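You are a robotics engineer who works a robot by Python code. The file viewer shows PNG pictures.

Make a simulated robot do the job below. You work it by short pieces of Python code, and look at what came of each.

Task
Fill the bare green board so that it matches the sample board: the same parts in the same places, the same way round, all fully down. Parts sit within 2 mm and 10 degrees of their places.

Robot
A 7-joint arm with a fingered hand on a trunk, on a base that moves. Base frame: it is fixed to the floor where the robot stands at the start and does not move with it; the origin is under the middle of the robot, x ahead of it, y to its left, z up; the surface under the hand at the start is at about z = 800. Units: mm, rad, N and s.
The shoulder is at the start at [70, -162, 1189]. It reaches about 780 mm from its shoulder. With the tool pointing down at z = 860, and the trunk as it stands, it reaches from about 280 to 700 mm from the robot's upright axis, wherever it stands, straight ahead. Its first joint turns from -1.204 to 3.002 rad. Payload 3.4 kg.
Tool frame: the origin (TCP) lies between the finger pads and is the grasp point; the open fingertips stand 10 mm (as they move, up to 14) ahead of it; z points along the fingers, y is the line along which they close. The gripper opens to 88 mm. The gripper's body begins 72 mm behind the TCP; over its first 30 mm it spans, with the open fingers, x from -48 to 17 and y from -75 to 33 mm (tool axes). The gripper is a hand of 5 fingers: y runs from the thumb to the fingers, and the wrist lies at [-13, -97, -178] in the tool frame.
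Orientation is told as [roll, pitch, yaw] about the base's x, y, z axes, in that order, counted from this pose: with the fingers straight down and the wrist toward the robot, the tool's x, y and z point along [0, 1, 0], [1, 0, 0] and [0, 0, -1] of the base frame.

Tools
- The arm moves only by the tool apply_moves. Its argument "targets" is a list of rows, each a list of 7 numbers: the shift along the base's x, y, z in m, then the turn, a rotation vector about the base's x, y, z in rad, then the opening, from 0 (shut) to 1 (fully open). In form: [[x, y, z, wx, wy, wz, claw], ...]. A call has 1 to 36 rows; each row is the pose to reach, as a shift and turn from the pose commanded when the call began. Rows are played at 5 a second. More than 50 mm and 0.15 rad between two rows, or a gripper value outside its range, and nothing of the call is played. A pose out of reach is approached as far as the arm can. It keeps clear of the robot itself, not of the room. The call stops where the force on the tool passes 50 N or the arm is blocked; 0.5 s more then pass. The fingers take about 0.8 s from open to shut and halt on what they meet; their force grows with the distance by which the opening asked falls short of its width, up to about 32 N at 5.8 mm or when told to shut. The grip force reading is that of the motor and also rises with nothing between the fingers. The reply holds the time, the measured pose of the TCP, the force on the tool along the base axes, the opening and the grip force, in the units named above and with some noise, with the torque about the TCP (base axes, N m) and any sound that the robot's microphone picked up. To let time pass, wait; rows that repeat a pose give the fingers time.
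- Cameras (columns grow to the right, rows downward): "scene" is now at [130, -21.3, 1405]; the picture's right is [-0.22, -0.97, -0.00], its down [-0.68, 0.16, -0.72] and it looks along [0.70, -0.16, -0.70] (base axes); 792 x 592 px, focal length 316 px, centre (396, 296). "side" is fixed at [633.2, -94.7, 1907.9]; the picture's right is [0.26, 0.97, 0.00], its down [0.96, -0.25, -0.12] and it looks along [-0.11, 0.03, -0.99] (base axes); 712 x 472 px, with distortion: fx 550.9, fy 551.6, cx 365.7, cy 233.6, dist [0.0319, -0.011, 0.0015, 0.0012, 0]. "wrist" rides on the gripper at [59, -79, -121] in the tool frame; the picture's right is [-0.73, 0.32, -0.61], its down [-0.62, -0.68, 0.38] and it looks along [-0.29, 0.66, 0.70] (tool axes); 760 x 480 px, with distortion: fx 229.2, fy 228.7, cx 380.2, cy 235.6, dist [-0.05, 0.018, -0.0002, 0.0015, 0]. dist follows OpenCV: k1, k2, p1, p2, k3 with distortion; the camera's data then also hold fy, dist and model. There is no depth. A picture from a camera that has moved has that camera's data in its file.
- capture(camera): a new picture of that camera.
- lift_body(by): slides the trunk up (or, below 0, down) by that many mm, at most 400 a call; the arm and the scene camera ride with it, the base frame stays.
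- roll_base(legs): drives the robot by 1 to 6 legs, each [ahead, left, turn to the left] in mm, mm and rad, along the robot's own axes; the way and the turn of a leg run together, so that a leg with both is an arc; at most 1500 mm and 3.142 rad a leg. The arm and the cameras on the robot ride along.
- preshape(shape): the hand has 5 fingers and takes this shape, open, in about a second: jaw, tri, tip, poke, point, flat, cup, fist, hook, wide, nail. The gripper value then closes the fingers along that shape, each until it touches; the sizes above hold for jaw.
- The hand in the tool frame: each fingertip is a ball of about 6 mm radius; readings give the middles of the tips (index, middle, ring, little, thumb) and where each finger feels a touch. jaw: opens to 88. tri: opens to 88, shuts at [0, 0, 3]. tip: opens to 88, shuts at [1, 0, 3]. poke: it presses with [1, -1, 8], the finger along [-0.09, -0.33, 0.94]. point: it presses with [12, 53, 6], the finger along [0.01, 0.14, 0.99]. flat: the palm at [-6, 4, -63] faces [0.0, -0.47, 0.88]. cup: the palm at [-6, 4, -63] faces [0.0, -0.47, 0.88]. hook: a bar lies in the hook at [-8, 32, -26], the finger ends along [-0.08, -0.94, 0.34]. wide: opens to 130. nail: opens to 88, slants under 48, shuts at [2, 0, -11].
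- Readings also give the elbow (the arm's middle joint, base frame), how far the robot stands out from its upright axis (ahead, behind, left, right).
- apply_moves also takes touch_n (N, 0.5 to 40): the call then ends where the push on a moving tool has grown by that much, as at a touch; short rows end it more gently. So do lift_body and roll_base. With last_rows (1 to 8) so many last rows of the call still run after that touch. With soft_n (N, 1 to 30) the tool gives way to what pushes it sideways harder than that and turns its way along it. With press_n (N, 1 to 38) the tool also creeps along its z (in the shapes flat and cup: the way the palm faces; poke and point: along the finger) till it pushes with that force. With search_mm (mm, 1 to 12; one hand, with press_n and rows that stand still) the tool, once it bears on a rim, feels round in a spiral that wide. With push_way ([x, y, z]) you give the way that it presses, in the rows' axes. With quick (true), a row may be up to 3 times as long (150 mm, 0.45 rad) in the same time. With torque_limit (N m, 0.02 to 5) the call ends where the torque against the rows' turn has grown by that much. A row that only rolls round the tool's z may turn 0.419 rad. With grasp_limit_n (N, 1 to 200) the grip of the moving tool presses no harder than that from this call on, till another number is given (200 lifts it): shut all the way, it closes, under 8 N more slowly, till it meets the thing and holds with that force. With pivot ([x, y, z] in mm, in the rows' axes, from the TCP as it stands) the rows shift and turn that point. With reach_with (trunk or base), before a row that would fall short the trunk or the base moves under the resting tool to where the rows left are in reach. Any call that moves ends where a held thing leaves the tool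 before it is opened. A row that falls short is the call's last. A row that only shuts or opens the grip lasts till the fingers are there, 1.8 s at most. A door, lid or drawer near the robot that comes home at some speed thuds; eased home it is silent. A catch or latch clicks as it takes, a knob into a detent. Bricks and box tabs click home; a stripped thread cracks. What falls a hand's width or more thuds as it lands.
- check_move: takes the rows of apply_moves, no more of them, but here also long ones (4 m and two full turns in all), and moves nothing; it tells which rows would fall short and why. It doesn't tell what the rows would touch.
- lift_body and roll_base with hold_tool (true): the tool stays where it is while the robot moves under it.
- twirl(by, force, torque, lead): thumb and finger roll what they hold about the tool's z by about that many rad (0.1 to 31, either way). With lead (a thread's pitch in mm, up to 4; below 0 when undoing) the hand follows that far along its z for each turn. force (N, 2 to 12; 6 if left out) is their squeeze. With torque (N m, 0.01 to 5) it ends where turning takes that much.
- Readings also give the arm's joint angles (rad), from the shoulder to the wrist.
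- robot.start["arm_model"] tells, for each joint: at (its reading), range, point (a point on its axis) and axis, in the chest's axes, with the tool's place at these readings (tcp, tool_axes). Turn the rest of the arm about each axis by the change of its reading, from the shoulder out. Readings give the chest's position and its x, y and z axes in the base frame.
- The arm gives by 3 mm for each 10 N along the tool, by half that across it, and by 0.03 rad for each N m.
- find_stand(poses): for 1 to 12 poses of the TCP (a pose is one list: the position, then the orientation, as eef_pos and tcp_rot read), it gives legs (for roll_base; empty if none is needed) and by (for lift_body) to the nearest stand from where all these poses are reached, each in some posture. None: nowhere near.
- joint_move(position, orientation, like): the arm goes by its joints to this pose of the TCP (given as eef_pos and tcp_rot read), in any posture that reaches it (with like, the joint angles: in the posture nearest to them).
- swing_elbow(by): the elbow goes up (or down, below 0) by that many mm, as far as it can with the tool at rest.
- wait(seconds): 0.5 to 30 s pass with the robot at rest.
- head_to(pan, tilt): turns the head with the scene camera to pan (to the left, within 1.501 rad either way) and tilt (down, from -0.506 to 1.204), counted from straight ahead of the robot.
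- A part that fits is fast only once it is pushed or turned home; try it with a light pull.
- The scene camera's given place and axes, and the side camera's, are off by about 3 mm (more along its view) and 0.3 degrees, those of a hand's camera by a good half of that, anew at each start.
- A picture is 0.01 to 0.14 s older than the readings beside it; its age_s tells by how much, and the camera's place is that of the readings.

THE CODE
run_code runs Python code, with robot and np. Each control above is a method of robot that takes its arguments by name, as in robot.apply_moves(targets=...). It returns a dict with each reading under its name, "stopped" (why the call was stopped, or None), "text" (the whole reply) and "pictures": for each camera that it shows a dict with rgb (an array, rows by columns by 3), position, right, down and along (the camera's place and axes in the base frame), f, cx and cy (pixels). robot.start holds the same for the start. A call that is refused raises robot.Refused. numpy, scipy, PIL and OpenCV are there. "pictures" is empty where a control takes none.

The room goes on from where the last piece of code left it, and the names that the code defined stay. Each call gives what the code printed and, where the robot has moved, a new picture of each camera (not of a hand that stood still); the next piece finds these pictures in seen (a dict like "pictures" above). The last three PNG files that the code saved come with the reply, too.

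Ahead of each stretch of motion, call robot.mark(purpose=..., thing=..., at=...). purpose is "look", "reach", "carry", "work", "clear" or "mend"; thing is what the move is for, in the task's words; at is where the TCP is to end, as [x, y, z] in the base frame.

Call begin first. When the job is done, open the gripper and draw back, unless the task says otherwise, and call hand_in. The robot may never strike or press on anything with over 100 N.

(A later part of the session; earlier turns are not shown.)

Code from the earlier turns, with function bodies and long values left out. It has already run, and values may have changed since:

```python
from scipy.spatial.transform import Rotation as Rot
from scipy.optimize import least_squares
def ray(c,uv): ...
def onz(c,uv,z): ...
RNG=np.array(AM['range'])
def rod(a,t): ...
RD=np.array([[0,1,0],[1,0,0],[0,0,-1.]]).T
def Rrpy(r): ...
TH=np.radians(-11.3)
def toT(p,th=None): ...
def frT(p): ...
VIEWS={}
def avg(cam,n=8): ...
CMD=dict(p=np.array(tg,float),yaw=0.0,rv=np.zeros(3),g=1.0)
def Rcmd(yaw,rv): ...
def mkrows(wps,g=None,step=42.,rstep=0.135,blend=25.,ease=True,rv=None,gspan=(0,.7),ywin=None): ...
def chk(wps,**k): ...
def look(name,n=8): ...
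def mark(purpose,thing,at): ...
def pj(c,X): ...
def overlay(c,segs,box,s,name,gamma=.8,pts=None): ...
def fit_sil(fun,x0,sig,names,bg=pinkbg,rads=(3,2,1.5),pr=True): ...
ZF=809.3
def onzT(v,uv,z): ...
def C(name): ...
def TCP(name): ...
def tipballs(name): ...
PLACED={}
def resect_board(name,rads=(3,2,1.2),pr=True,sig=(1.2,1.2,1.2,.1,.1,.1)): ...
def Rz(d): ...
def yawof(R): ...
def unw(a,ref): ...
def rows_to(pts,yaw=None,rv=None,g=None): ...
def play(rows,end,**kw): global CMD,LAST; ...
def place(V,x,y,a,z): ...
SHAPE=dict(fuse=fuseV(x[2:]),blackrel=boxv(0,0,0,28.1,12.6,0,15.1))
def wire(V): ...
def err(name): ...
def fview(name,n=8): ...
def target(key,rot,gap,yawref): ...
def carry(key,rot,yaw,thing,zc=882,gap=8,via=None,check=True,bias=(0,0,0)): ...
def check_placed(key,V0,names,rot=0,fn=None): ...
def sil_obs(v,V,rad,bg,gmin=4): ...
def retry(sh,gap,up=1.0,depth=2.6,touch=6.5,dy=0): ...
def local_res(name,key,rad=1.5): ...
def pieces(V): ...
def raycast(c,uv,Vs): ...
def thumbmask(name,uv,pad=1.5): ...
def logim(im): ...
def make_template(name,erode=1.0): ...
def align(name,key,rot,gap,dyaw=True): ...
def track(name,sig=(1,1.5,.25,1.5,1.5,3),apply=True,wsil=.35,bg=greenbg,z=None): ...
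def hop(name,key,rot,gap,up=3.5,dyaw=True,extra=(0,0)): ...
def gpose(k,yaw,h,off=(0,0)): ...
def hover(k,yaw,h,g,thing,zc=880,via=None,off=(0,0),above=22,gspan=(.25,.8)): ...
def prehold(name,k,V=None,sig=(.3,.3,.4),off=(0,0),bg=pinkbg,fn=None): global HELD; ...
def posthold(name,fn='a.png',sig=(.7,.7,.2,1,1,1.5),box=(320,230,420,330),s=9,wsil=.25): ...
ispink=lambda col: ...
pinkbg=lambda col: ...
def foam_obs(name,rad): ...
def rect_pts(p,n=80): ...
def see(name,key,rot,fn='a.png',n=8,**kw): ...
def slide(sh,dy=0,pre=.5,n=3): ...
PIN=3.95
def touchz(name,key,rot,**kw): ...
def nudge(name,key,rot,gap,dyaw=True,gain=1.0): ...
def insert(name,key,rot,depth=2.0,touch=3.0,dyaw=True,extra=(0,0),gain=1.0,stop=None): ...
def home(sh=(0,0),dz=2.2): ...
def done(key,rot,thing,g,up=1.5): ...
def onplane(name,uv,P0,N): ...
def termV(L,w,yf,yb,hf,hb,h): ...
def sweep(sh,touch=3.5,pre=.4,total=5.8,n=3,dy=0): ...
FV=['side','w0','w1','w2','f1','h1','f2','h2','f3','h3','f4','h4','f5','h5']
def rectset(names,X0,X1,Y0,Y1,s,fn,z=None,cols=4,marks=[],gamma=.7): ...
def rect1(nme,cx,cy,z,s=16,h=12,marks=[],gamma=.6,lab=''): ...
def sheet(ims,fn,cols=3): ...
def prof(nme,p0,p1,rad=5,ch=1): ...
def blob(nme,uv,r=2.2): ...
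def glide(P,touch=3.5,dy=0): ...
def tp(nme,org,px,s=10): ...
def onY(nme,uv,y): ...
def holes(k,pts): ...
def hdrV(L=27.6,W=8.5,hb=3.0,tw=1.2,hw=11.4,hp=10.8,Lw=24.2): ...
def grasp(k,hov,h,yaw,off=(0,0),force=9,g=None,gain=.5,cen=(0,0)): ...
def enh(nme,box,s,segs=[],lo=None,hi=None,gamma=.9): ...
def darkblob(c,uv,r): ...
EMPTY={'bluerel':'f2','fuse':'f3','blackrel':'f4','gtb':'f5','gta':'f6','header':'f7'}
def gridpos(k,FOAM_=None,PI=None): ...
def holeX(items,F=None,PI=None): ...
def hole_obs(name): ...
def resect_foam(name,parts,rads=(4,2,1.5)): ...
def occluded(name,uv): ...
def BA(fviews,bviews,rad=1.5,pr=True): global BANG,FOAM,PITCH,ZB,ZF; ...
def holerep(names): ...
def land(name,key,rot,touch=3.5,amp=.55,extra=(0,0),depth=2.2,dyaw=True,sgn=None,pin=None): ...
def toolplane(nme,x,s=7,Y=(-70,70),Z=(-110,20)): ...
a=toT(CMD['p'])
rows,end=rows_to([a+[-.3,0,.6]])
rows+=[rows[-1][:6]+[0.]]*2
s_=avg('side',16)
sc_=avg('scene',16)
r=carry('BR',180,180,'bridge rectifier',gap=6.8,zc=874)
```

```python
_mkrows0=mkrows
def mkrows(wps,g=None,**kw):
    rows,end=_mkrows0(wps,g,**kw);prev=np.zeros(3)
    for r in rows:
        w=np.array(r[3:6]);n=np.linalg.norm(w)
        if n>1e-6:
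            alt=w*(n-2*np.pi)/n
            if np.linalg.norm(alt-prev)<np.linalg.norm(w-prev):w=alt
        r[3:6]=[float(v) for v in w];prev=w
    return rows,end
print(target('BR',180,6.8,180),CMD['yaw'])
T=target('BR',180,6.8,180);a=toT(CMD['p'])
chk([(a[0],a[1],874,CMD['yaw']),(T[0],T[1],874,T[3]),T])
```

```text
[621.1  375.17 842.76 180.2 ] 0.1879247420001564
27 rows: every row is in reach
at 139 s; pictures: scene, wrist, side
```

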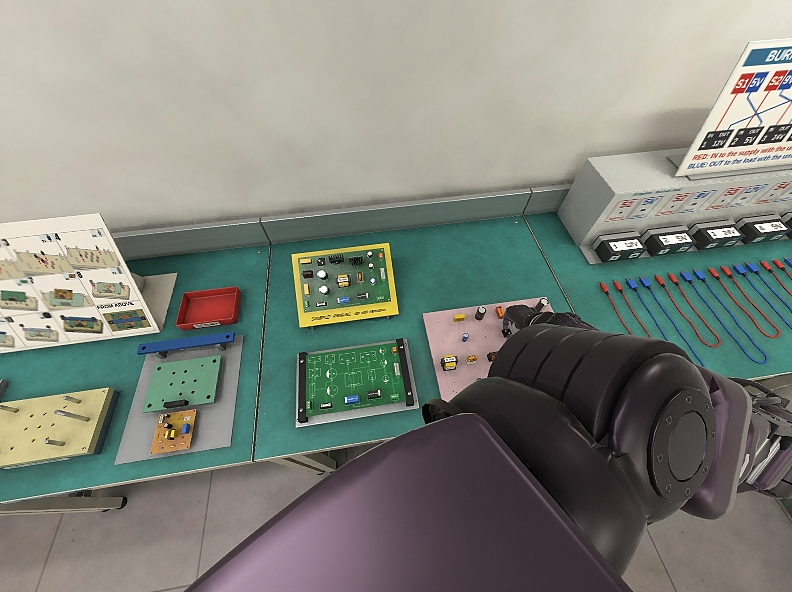

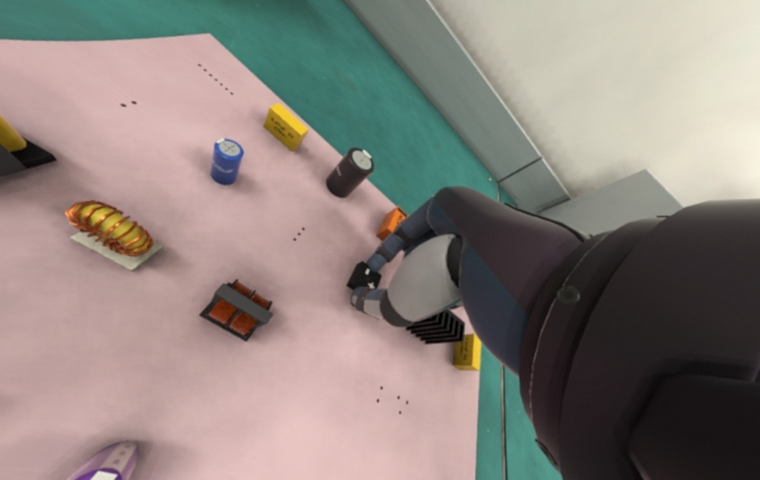

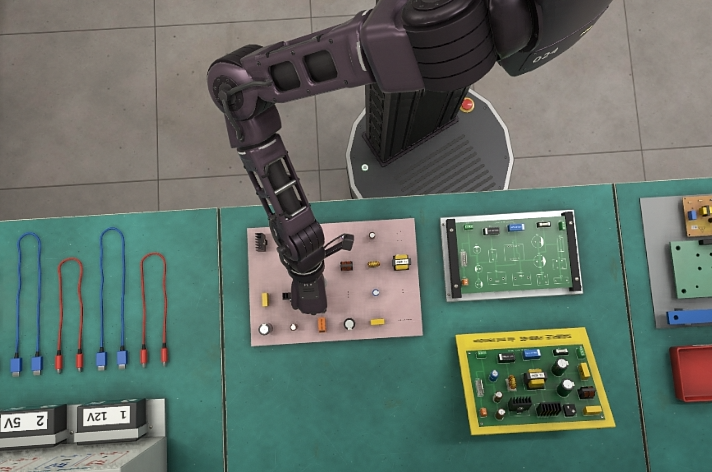

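```python
def carry(key,rot,yaw,thing,zc=882,gap=8,via=None,check=True,bias=(0,0,0),dyaw=0,blend=26,dry=False):
    T=target(key,rot,gap,yaw);T[:3]+=bias;T[3]+=dyaw;a=toT(CMD['p'])
    wps=[(a[0],a[1],zc,CMD['yaw'])]+(via or [])+[(T[0],T[1],zc,T[3]),T+[0,0,6,0]]
    rows,end=mkrows(wps,blend=blend)
    R0=rows[-1]
    for dz in(3,5,6):rows.append([R0[0],R0[1],R0[2]-dz/1000]+R0[3:])
    end['p']=frT(T[:3])
    if dry:return rows
    if check:
        t=robot.check_move(targets=rows)['text'].split('\n')[0];print(len(rows),t)
        if 'every row' not in t:return None
    mark('carry',thing,T-[0,0,gap,0]);return play(rows,end)
r=carry('BR',180,180,'bridge rectifier',gap=6.8,zc=874,dyaw=-.4)
if r: see('b38','BR',180,wsil=0.3)
```

```text
30 every row is in reach
t 146.8 stop stopped in row 24: the held thing left the tool; the commanded pose is now the measured one eef [625.55 309.68 875.5 ] F [ 0.2  -0.47  0.7 ] M [0.01, -0.01, -0.01] open 1.4 gf 0.0 tips [1.3, 7.9, 3.9] [-0.3, -9.1, 3.5] q [1.232, 0.693, -2.056, 1.403, -0.899, 0.874, 1.23] cz 1327.4
   > joints allow a turn about the tool's z of: [1.047, -3.665]
   > stopped in row 24: the held thing left the tool; the commanded pose is now the measured one
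b38 tcp [624.8  309.38 874.96] [ -0.34  -0.44 153.26] cmd [621.1  375.17 875.29] 179.801889532842
b38 d [ 2.18  1.37  1.25 -0.01  0.1   0.01] n 170 med 0.096 tcp [625.5  311.93 874.77]
b38 track [ 1.62  3.88 -0.01  0.01  0.54 -1.41] sd [0.2  0.35 0.25 1.44 1.42 1.46] res 0.124 base shift [ 1.69  3.86 -0.02]
b38 base off [ -0.12 -62.79  38.84] turn needed (deg) [-0.01 -0.21 25.48]
arm err [  4.4  -63.24  -0.22 -26.49]
at 147 s; pictures: scene, wrist, side, a.png
```

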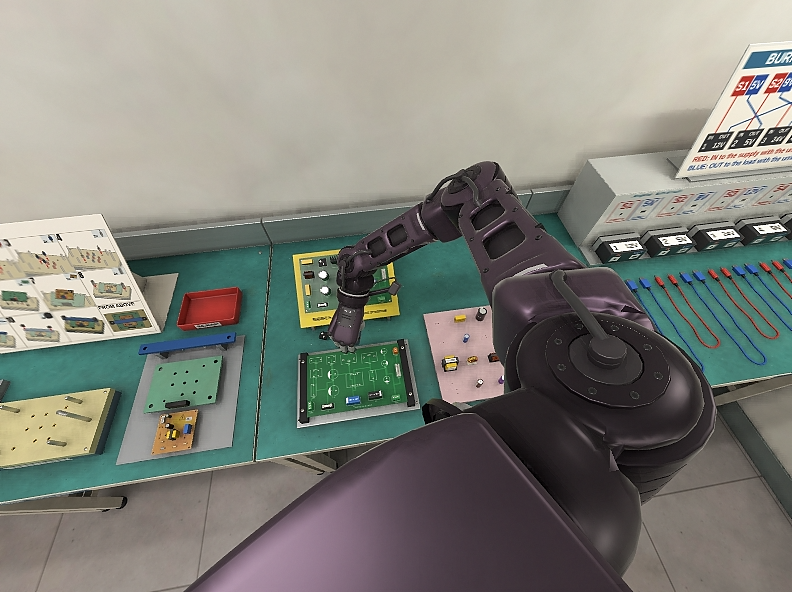

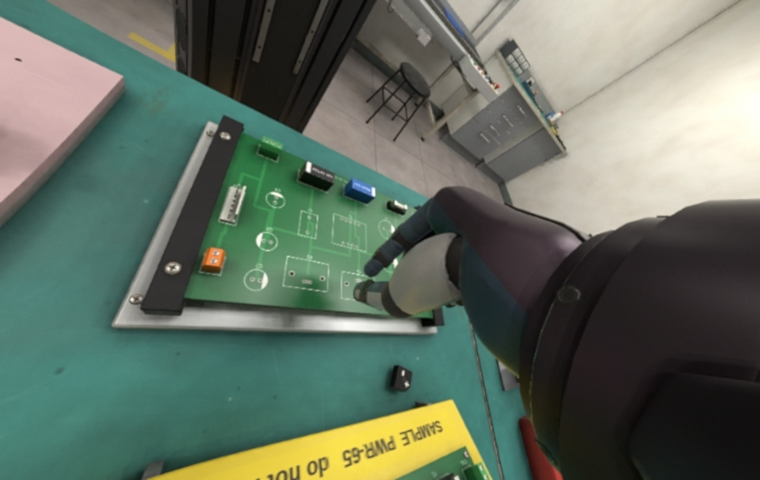

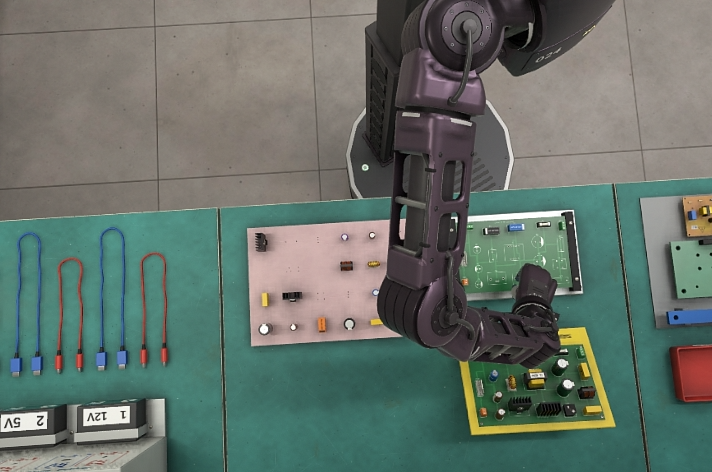

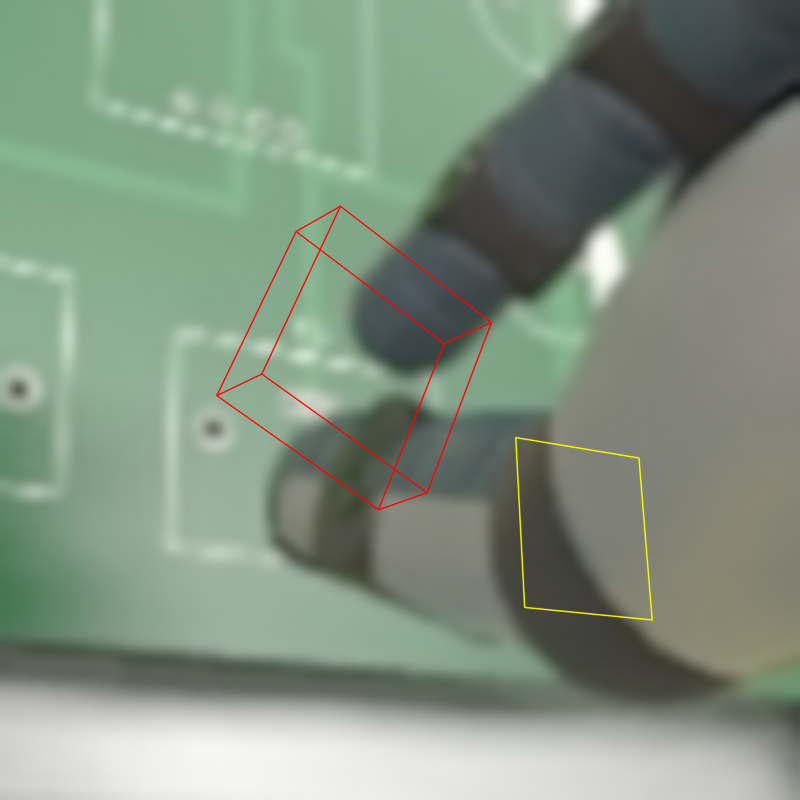

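```python
def resync():
    global CMD
    r=LAST;p=np.array(r['eef_pos'],float);R=Rrpy(*r['tcp_rot']) if Rrpy.__code__.co_argcount==3 else Rrpy(r['tcp_rot'])
    Rb=rod(np.array([0,0,1.]),-TH)@R;yw=unw(yawof(Rb),CMD['yaw']);rv=Rot.from_matrix(R@Rcmd(yw,np.zeros(3)).T).as_rotvec()
    CMD=dict(p=p,yaw=yw,rv=rv,g=CMD['g']);print(toT(p),yw,np.degrees(rv))
resync()
VIEWS['b38'].pop('held',None)
c=look('m1',12);c['placed']=dict(PLACED);resect_board('m1')
sc_=avg('scene',12);VIEWS['scene3']=sc_
overlay(C('m1'),[],(370,345,450,420),14,'a.png',.6)
overlay(sc_,[],(295,310,365,370),14,'b.png',.7)
for z in(799,805,811):print(z,onzT('m1',np.array([[402,378.]]),z),toT(onz(sc_,np.array([[324,336.]]),z)))
```

```text
[625.55 309.68 875.5 ] 153.10705429487876 [ 0.57 -0.01 -0.  ]
m1 tcp [624.8  309.38 874.96] [ -0.34  -0.44 153.26] cmd [625.55 309.68 875.5 ] 153.10705429487876
m1 d [ 2.23  1.36  1.24 -0.01  0.11  0.01] n 177 med 0.094 tcp [625.5  311.94 874.79]
799 [695.29 402.35 799.  ] [[700.4  388.76 799.  ]]
805 [694.53 396.85 805.  ] [[697.35 387.68 805.  ]]
811 [693.77 391.36 811.  ] [[694.31 386.6  811.  ]]
at 147 s; pictures: a.png, b.png
```

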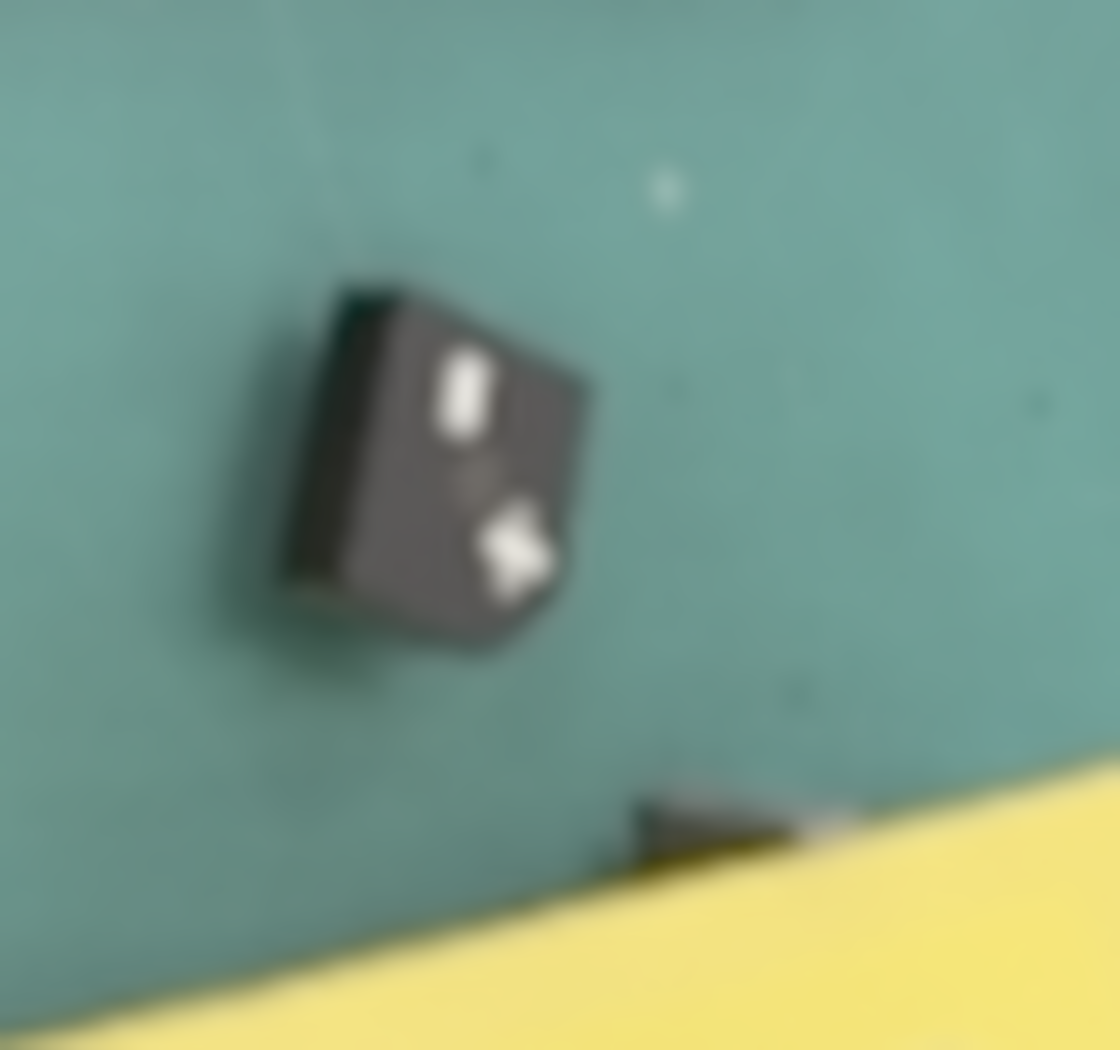

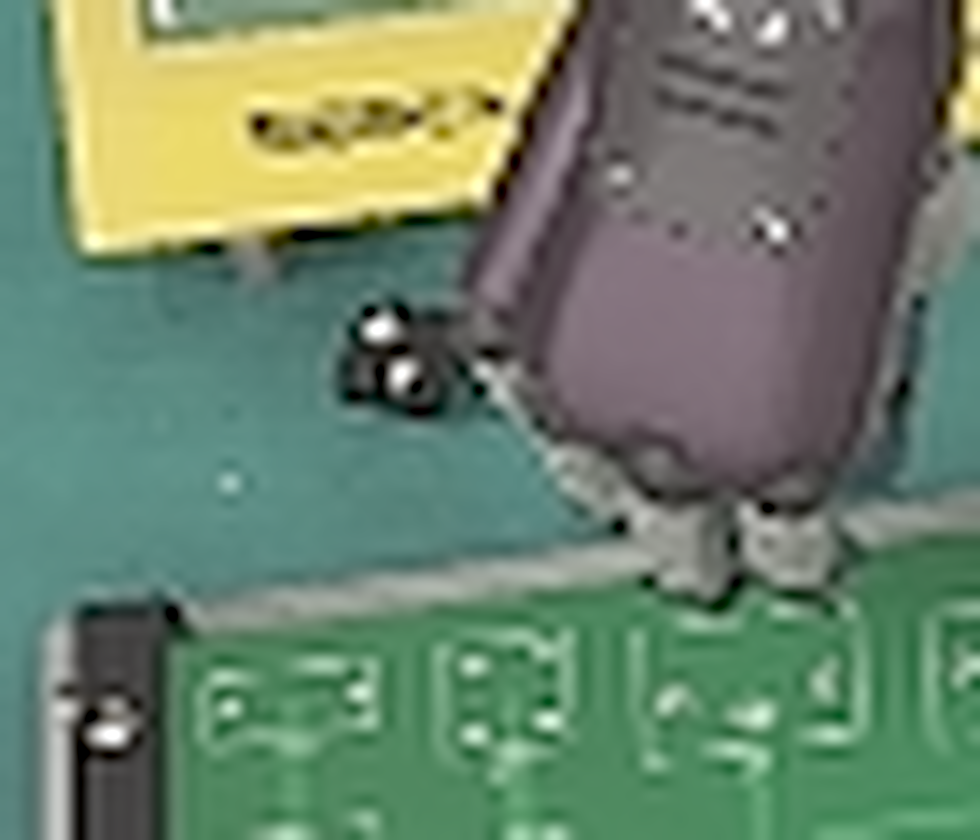

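```python
def triT(obs):
    A=np.zeros((3,3));b=np.zeros(3);L=[]
    for nme,uv in obs:
        c=C(nme) if isinstance(nme,str) else nme;o=toT(c['position']);d=toT(ray(c,np.array([uv],float)))[0];d/=np.linalg.norm(d);M=np.eye(3)-np.outer(d,d);A+=M;b+=M@o;L.append((M,o))
    X=np.linalg.solve(A,b);return X,np.round([np.linalg.norm(M@(X-o)) for M,o in L],2)
print('stand FL',triT([('m1',(452,401)),('b32',(234,15)),('b36',(189,17))]))
print('stand FR',triT([('b32',(421,195)),('b36',(407,218)),('f7',(315,139))]))
def brV(a=18.3,h=7.2,ch=4.):
    p=[(-a/2+ch,-a/2),(a/2,-a/2),(a/2,a/2),(-a/2,a/2),(-a/2,-a/2+ch)]
    return np.array([[x,y,z] for z in(0,h) for x,y in p])
tealbg=lambda q:(q[:,1]>q[:,0]*1.1)&(q[:,1]>40)
x=fit_sil(lambda x:place(brV(ch=x[4]),x[0],x[1],x[2],x[3]),[694,392,160,803,4],[5,5,20,3,1],['m1'],bg=tealbg,rads=(4,3,2,1.5));print(x)
overlay(C('m1'),wire(place(brV(ch=x[4]),*x[:4])),(370,345,450,420),12,'a.png',.6)
for n_ in ('b32','b36','b37','f7'):print(n_,pj(C(n_),[[x[0],x[1],799]]),pj(C(n_),[[725,410,799]]))
overlay(C('b36'),[],(150,0,330,110),7,'b.png',.7);overlay(C('b32'),[],(190,0,370,110),7,'c.png',.7);
```

```text
stand FL (array([718.57, 447.46, 820.29]), array([0.62, 0.4 , 0.89]))
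stand FR (array([723.65, 198.64, 817.72]), array([2.  , 1.93, 0.68]))
    m1:85/0.14
[690.75 357.42 157.77 840.06   9.94]
b32 [[290.22 117.4 ]] [[267.55  68.43]]
b36 [[257.95 134.01]] [[234.6   77.42]]
b37 [[260.73 128.15]] [[236.85  70.96]]
f7 [[90.4   0.05]] [[ 45.05 -88.57]]
at 147 s; pictures: a.png, b.png, c.png
```

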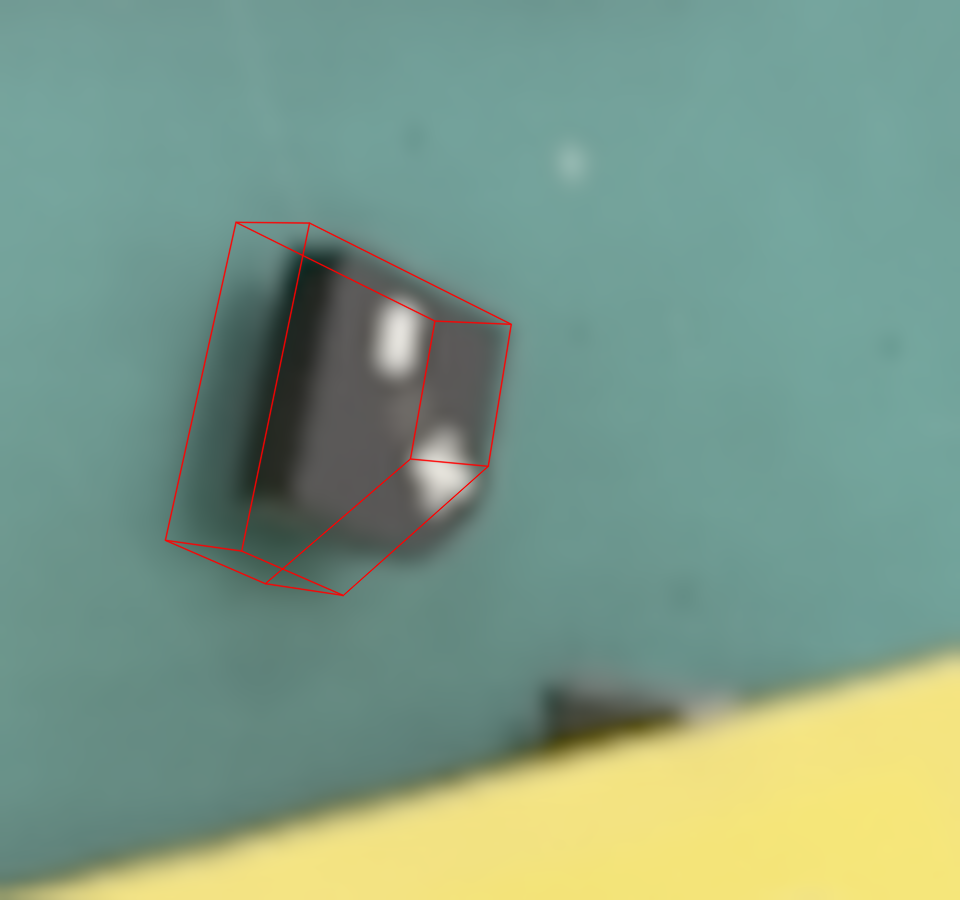

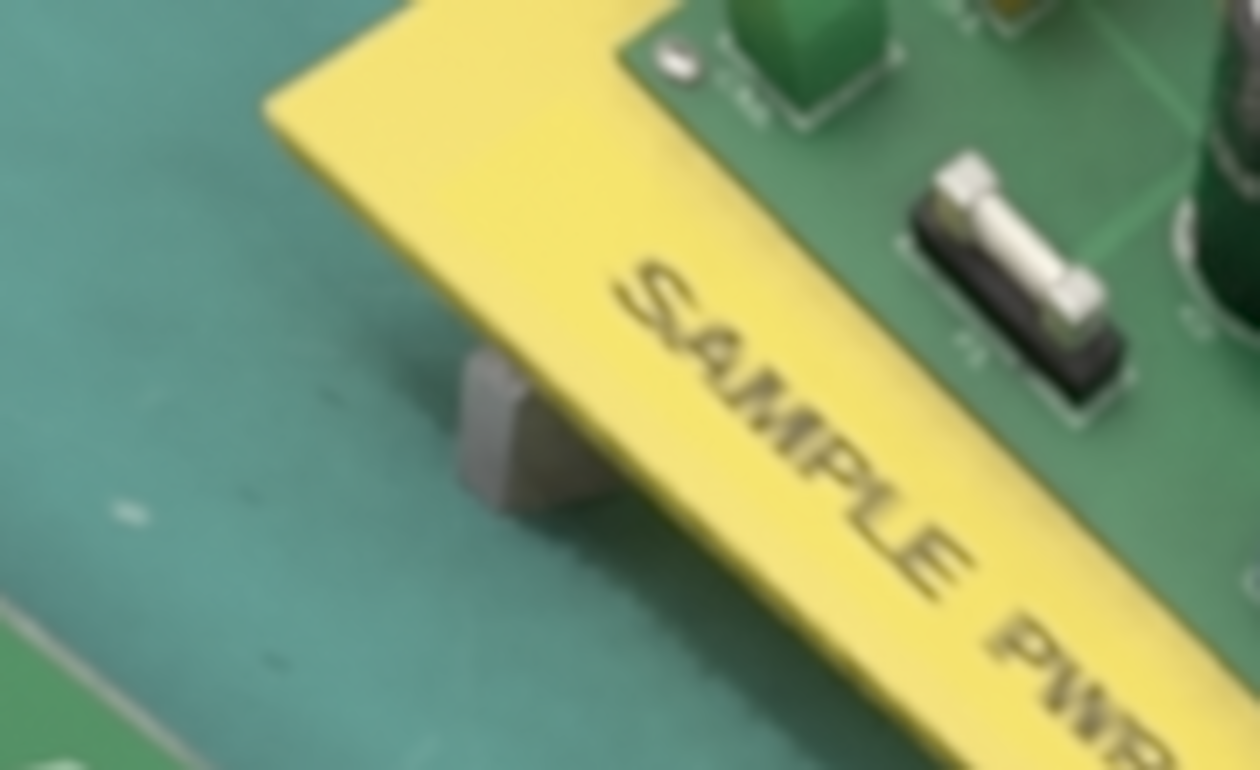

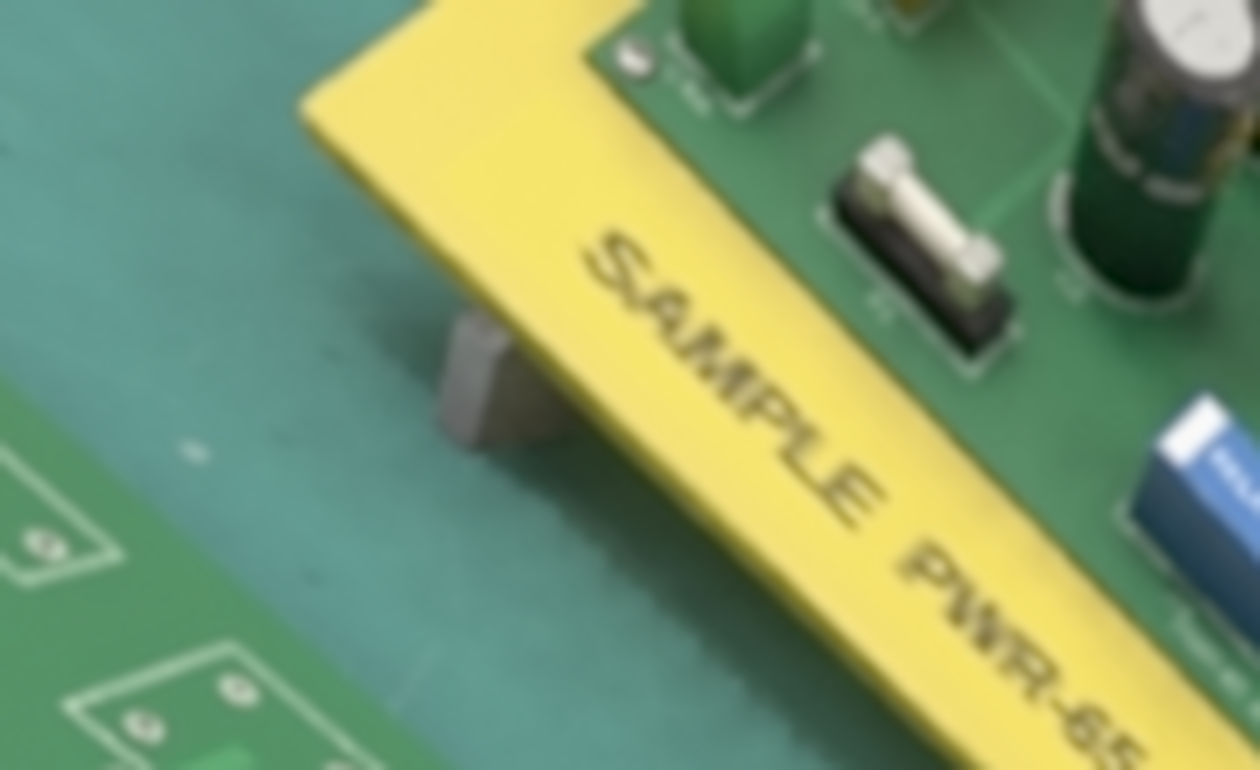

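```python
sp_,e=triT([('m1',(417.07,358.07)),('b36',(168.07,72.8)),('b32',(217.2,63.9))]);print('speck',sp_,e);ZT=sp_[2]
px=lambda u,v:np.array([370+u/14-.5,345+v/14-.5])
# marks on the top in part axes, from the foam picture
for n_,pp in (('f8',[(467,513),(495,632)]),):
    uv=np.array([[300+u/9-.5,220+v/9-.5] for u,v in pp]);MK=np.array([onzT(n_,q[None],ZF+7.2) for q in uv])-[*gridpos('bridge'),ZF];print(MK)
a_=9.15
Pm=np.array([[a_,a_,7.2],[a_,-a_,7.2],[-a_,a_,7.2],[a_,a_,0],[-a_,a_,0],MK[0],MK[1]]);U=np.array([px(402,285),px(596,378),px(337,603),px(338,285),px(279,584),px(464,393),px(517,550)])
def res(x):return np.r_[(pj(C('m1'),Pm@Rot.from_euler('xyz',[x[4],x[5],x[2]],degrees=True).as_matrix().T+[x[0],x[1],x[3]])-U).ravel()/.4,(x[3]-ZT-PIN)/.5,x[4:]/3]
s=least_squares(res,[694,392,160,803,0,0]);print(s.x,s.fun.round(1));BX=s.x
x=fit_sil(lambda x:place(brV(ch=x[3]),x[0],x[1],x[2],ZT+PIN),[*BX[:3],4],[.5,.5,2,.5],['m1'],bg=tealbg,rads=(1.2,1.));print(x)
overlay(C('m1'),wire(place(brV(),*BX[:4])),(370,345,450,420),12,'a.png',.6)
print('foot',triT([('b36',(150+503/7,513/7)),('b32',(190+473/7,452/7))]), triT([('b36',(150+460/7,478/7)),('b32',(190+437/7,420/7))]))
print('sample pcb FL',triT([('b36',(150+614/7,52/7)),('b32',(190+582/7,53/7))]))
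print('plate back edge',onzT('m1',np.array([[436.,333]]),ZT+6),onzT('m1',np.array([[113.,326]]),ZT+6))
```

```text
speck [678.54 427.1  798.48] [0.02 0.07 0.05]
[[ 4.84  2.57  7.2 ]
 [-2.59 -4.44  7.2 ]]
[694.75 394.52 159.48 802.57  -1.81  -2.13] [ 0.2  1.5  0.2  0.1  1.  -1.3 -0.2  0.7 -0.7 -0.  -0.4 -0.  -0.3 -0.8  0.3 -0.6 -0.7]
    m1:61/0.19
[694.47 394.13 155.46   3.69]
foot (array([716.52, 415.69, 800.1 ]), array([0.04, 0.04])) (array([715.82, 421.09, 800.34]), array([0.12, 0.12]))
sample pcb FL (array([746.47, 432.19, 839.04]), array([0.11, 0.11]))
plate back edge [653.19 457.39 804.48] [653.68 188.57 804.48]
at 147 s; pictures: a.png
```

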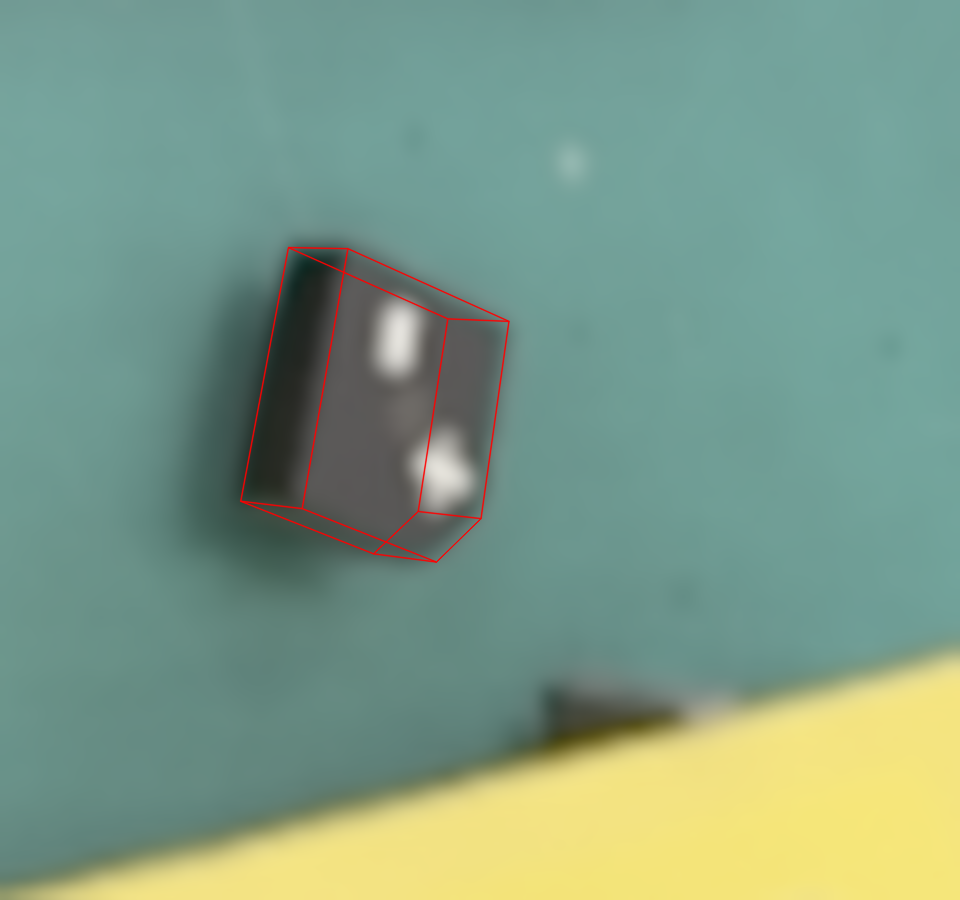

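```python
SHAPE['bridge']=brV(ch=3.8)
BW=np.array([694.6,394.3,157.5]);ZBR=ZT+PIN
def cmd_of(Rb,yawref):
    yw=unw(yawof(Rb),yawref);return yw,Rot.from_matrix(rod(np.array([0,0,1.]),TH)@Rb@Rcmd(yw,np.zeros(3)).T).as_rotvec()
yw0=BW[2]-90;Rg=Rz(yw0)@RD;Rg=rod(Rg[:,1],np.radians(-15))@Rg
print('tool z',Rg[:,2],'tool x',Rg[:,0])
PC=np.array([.5,.7,4.2]);pg=np.r_[BW[:2],ZBR+4.8]-Rg@PC;ywg,rvg=cmd_of(Rg,60);print(pg,ywg,np.degrees(rvg))
a=toT(CMD['p'])
wps=[(672,380,872,ywg+8),(pg[0]-3,pg[1],pg[2]+40,ywg),(pg[0],pg[1],pg[2]+20,ywg)]
rows,end=mkrows(wps,.30,rv=rvg,blend=18);print(len(rows),robot.check_move(targets=rows)['text'].split('\n')[0])
rows2,_=mkrows(wps+[(*pg,ywg)],.30,rv=rvg,blend=18);print(robot.check_move(targets=rows2)['text'].split('\n')[0])
print(LAST['elbow'],toT(LAST['elbow']),RNG)
```

```text
tool z [ 0.24 -0.1  -0.97] tool x [-0.89  0.37 -0.26]
[693.77 393.88 811.42] 67.5 [ -8.34 -12.46   0.  ]
14 every row is in reach
every row is in reach
[654.7, -36.5, 1228.0] [ 649.16   92.49 1228.  ] [[-1.15  2.97]
 [-0.4   2.57]
 [-2.57  2.57]
 [ 0.03  2.51]
 [-2.86  2.86]
 [-1.41  1.41]
 [-3.    3.  ]]
at 147 s; pictures: scene, wrist, side
```

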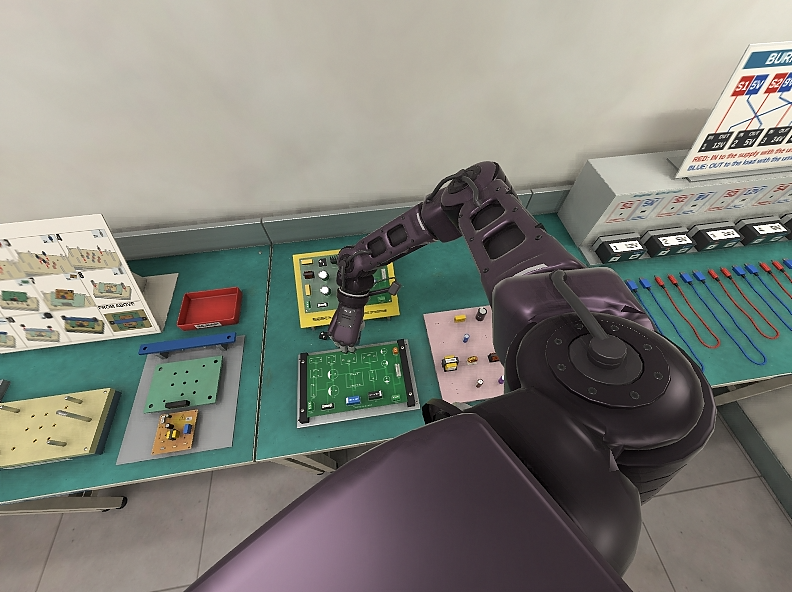

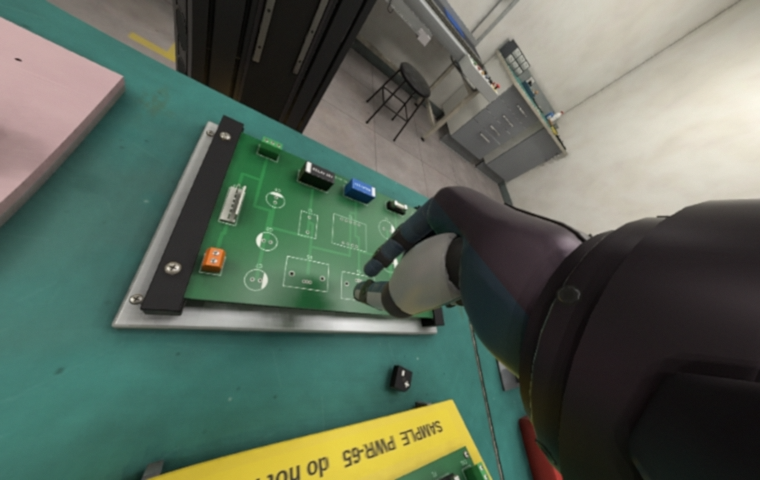

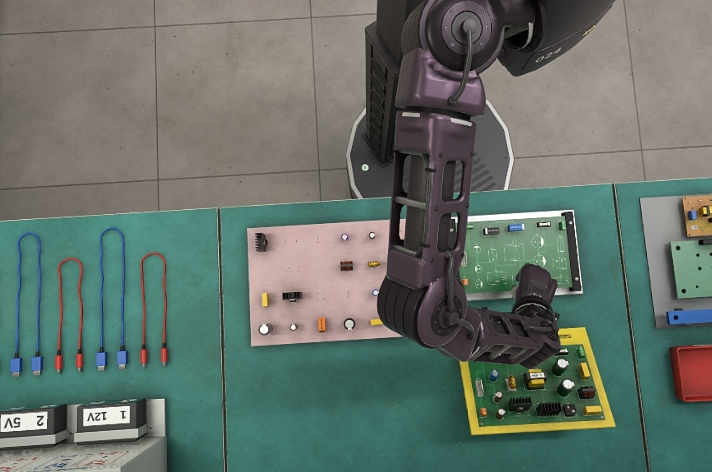

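```python
mark('mend','dropped bridge rectifier',pg)
r=play(rows,end)
c=look('m2',10);c['placed']=dict(PLACED);resect_board('m2',rads=(4,3,2,1.2))
overlay(C('m2'),wire(place(SHAPE['bridge'],*BW,ZBR))+tipballs('m2'),(300,220,420,340),9,'a.png',.7);print(err('m2'))
```

```text
t 153.1 stop None eef [693.77 393.88 831.6 ] F [ 0.61  0.02 -0.5 ] M [-0.02, 0.01, 0.0] open 25.5 gf 0.1 tips [-0.4, 18.8, 2.7] [-1.0, -19.5, 1.6] q [0.25, 0.375, -0.627, 1.511, -2.862, 0.84, 2.998] cz 1328.3
   > joints allow a turn about the tool's z of: [0.0, -1.92]
m2 tcp [692.72 394.53 831.59] [-14.6    0.13  67.51] cmd [693.77 393.88 831.42] 67.5
m2 d [-0.19 -0.22  0.84 -0.04 -0.22 -0.02] n 177 med 0.043 tcp [693.43 395.25 831.44]
[-0.34  1.36  0.02 -0.02]
at 153 s; pictures: scene, wrist, side, a.png
```

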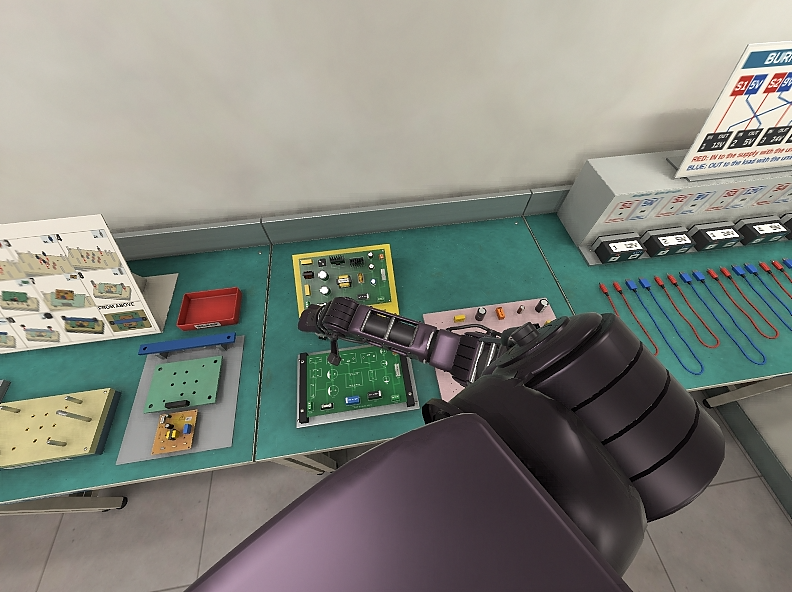

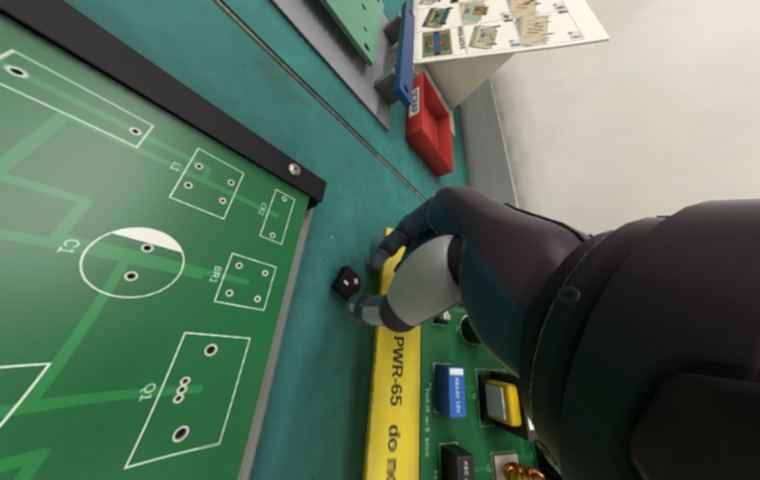

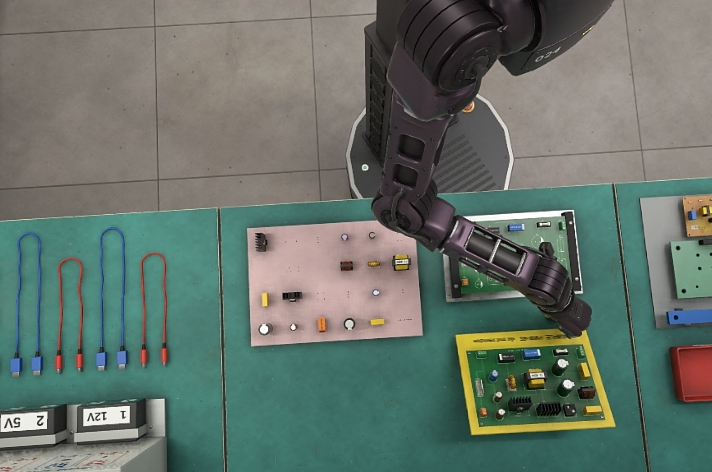

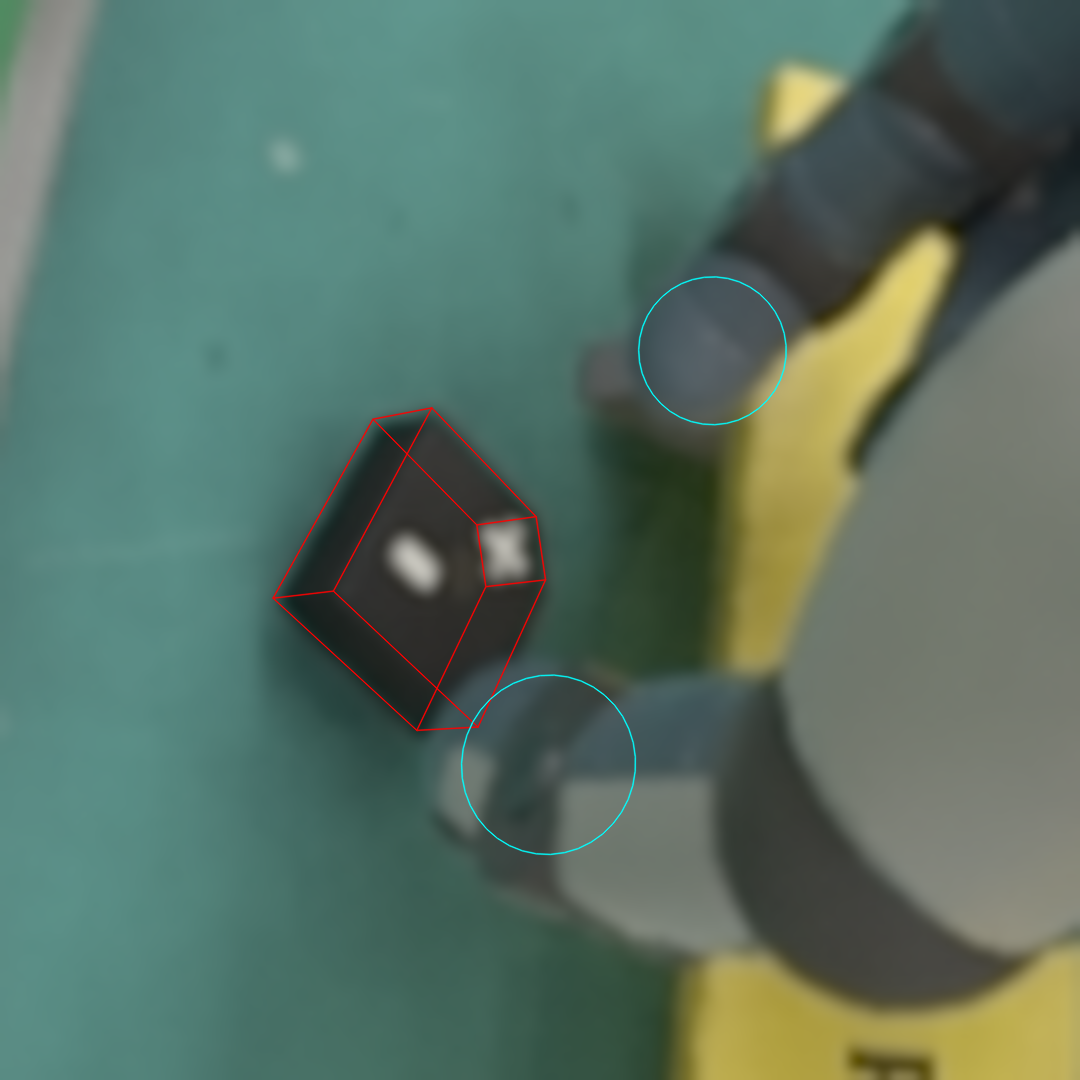

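```python
darkbg=lambda q:(q[:,1]>q[:,0]*1.15)&(q[:,1]>28)
x=fit_sil(lambda x:place(SHAPE['bridge'],*x),[*BW,ZBR],[.5,.5,2,.3],['m1','m2'],bg=darkbg,rads=(1.2,1.));print(x)
def marks_fit(names,x0,pix):
    def res(x):return np.concatenate([(pj(C(n_),place(MK,*x))-u).ravel()/.2 for n_,u in zip(names,pix)]+[(x-x0)/[1,1,4,.4]])
    return least_squares(res,x0).x
x2=marks_fit(['m1','m2'],x,[np.array([px(464,393),px(517,550)]),np.array([[300+415/9-.5,220+563/9-.5],[300+504/9-.5,220+552/9-.5]])]);print(x2)
xb_=(x+x2)/2;xb_[2]=.7*x[2]+.3*x2[2]
p,R=TCP('m2');HELD=dict(t=R.T@(np.array([xb_[0],xb_[1],xb_[3]])-p),R=R.T@Rz(xb_[2]),V=SHAPE['bridge'],k='bridge',ref='m2',world=xb_);make_template('m2')
pg=np.r_[xb_[:2],xb_[3]+4.8]-Rg@PC;aimp=pg-.5*err('m2')[:3];print(pg,aimp)
rows,end=mkrows([(*aimp,ywg)],step=9);t=robot.check_move(targets=rows)['text'].split('\n')[0];print(t)
if 'every row' in t:
    r=play(rows,end,touch_n=3)
    c=look('m3',8);c['placed']=dict(PLACED);resect_board('m3');p,R=TCP('m3');print('pinch centre',p+R@PC-[*xb_[:2],xb_[3]])
    overlay(C('m3'),wire(place(SHAPE['bridge'],*xb_))+tipballs('m3'),(310,230,410,330),9,'a.png',.7)
```

```text
m1:67/0.23 m2:81/0.24
[694.42 393.79 156.06 802.95]
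[694.91 393.58 156.49 803.36]
[693.84 393.27 812.14] [694.01 392.59 812.13]
every row is in reach
t 154.2 stop None eef [692.14 392.84 814.1 ] F [ 0.16 -0.27  1.  ] M [0.01, 0.0, 0.0] open 25.5 gf 0.0 tips [-0.4, 18.8, 2.7] [-1.0, -19.5, 1.6] q [0.25, 0.367, -0.648, 1.443, -2.869, 0.771, 3.002] cz 1328.5
   > joints allow a turn about the tool's z of: [0.0, -1.745]
m3 tcp [692.78 393.94 813.31] [-14.67  -0.03  67.53] cmd [694.01 392.59 812.13] 67.5
m3 d [-0.56 -0.05 -0.97  0.02 -0.05  0.01] n 176 med 0.047 tcp [691.86 393.48 813.56]
pinch centre [-2.    0.22  6.22]
at 154 s; pictures: scene, wrist, side, a.png
```

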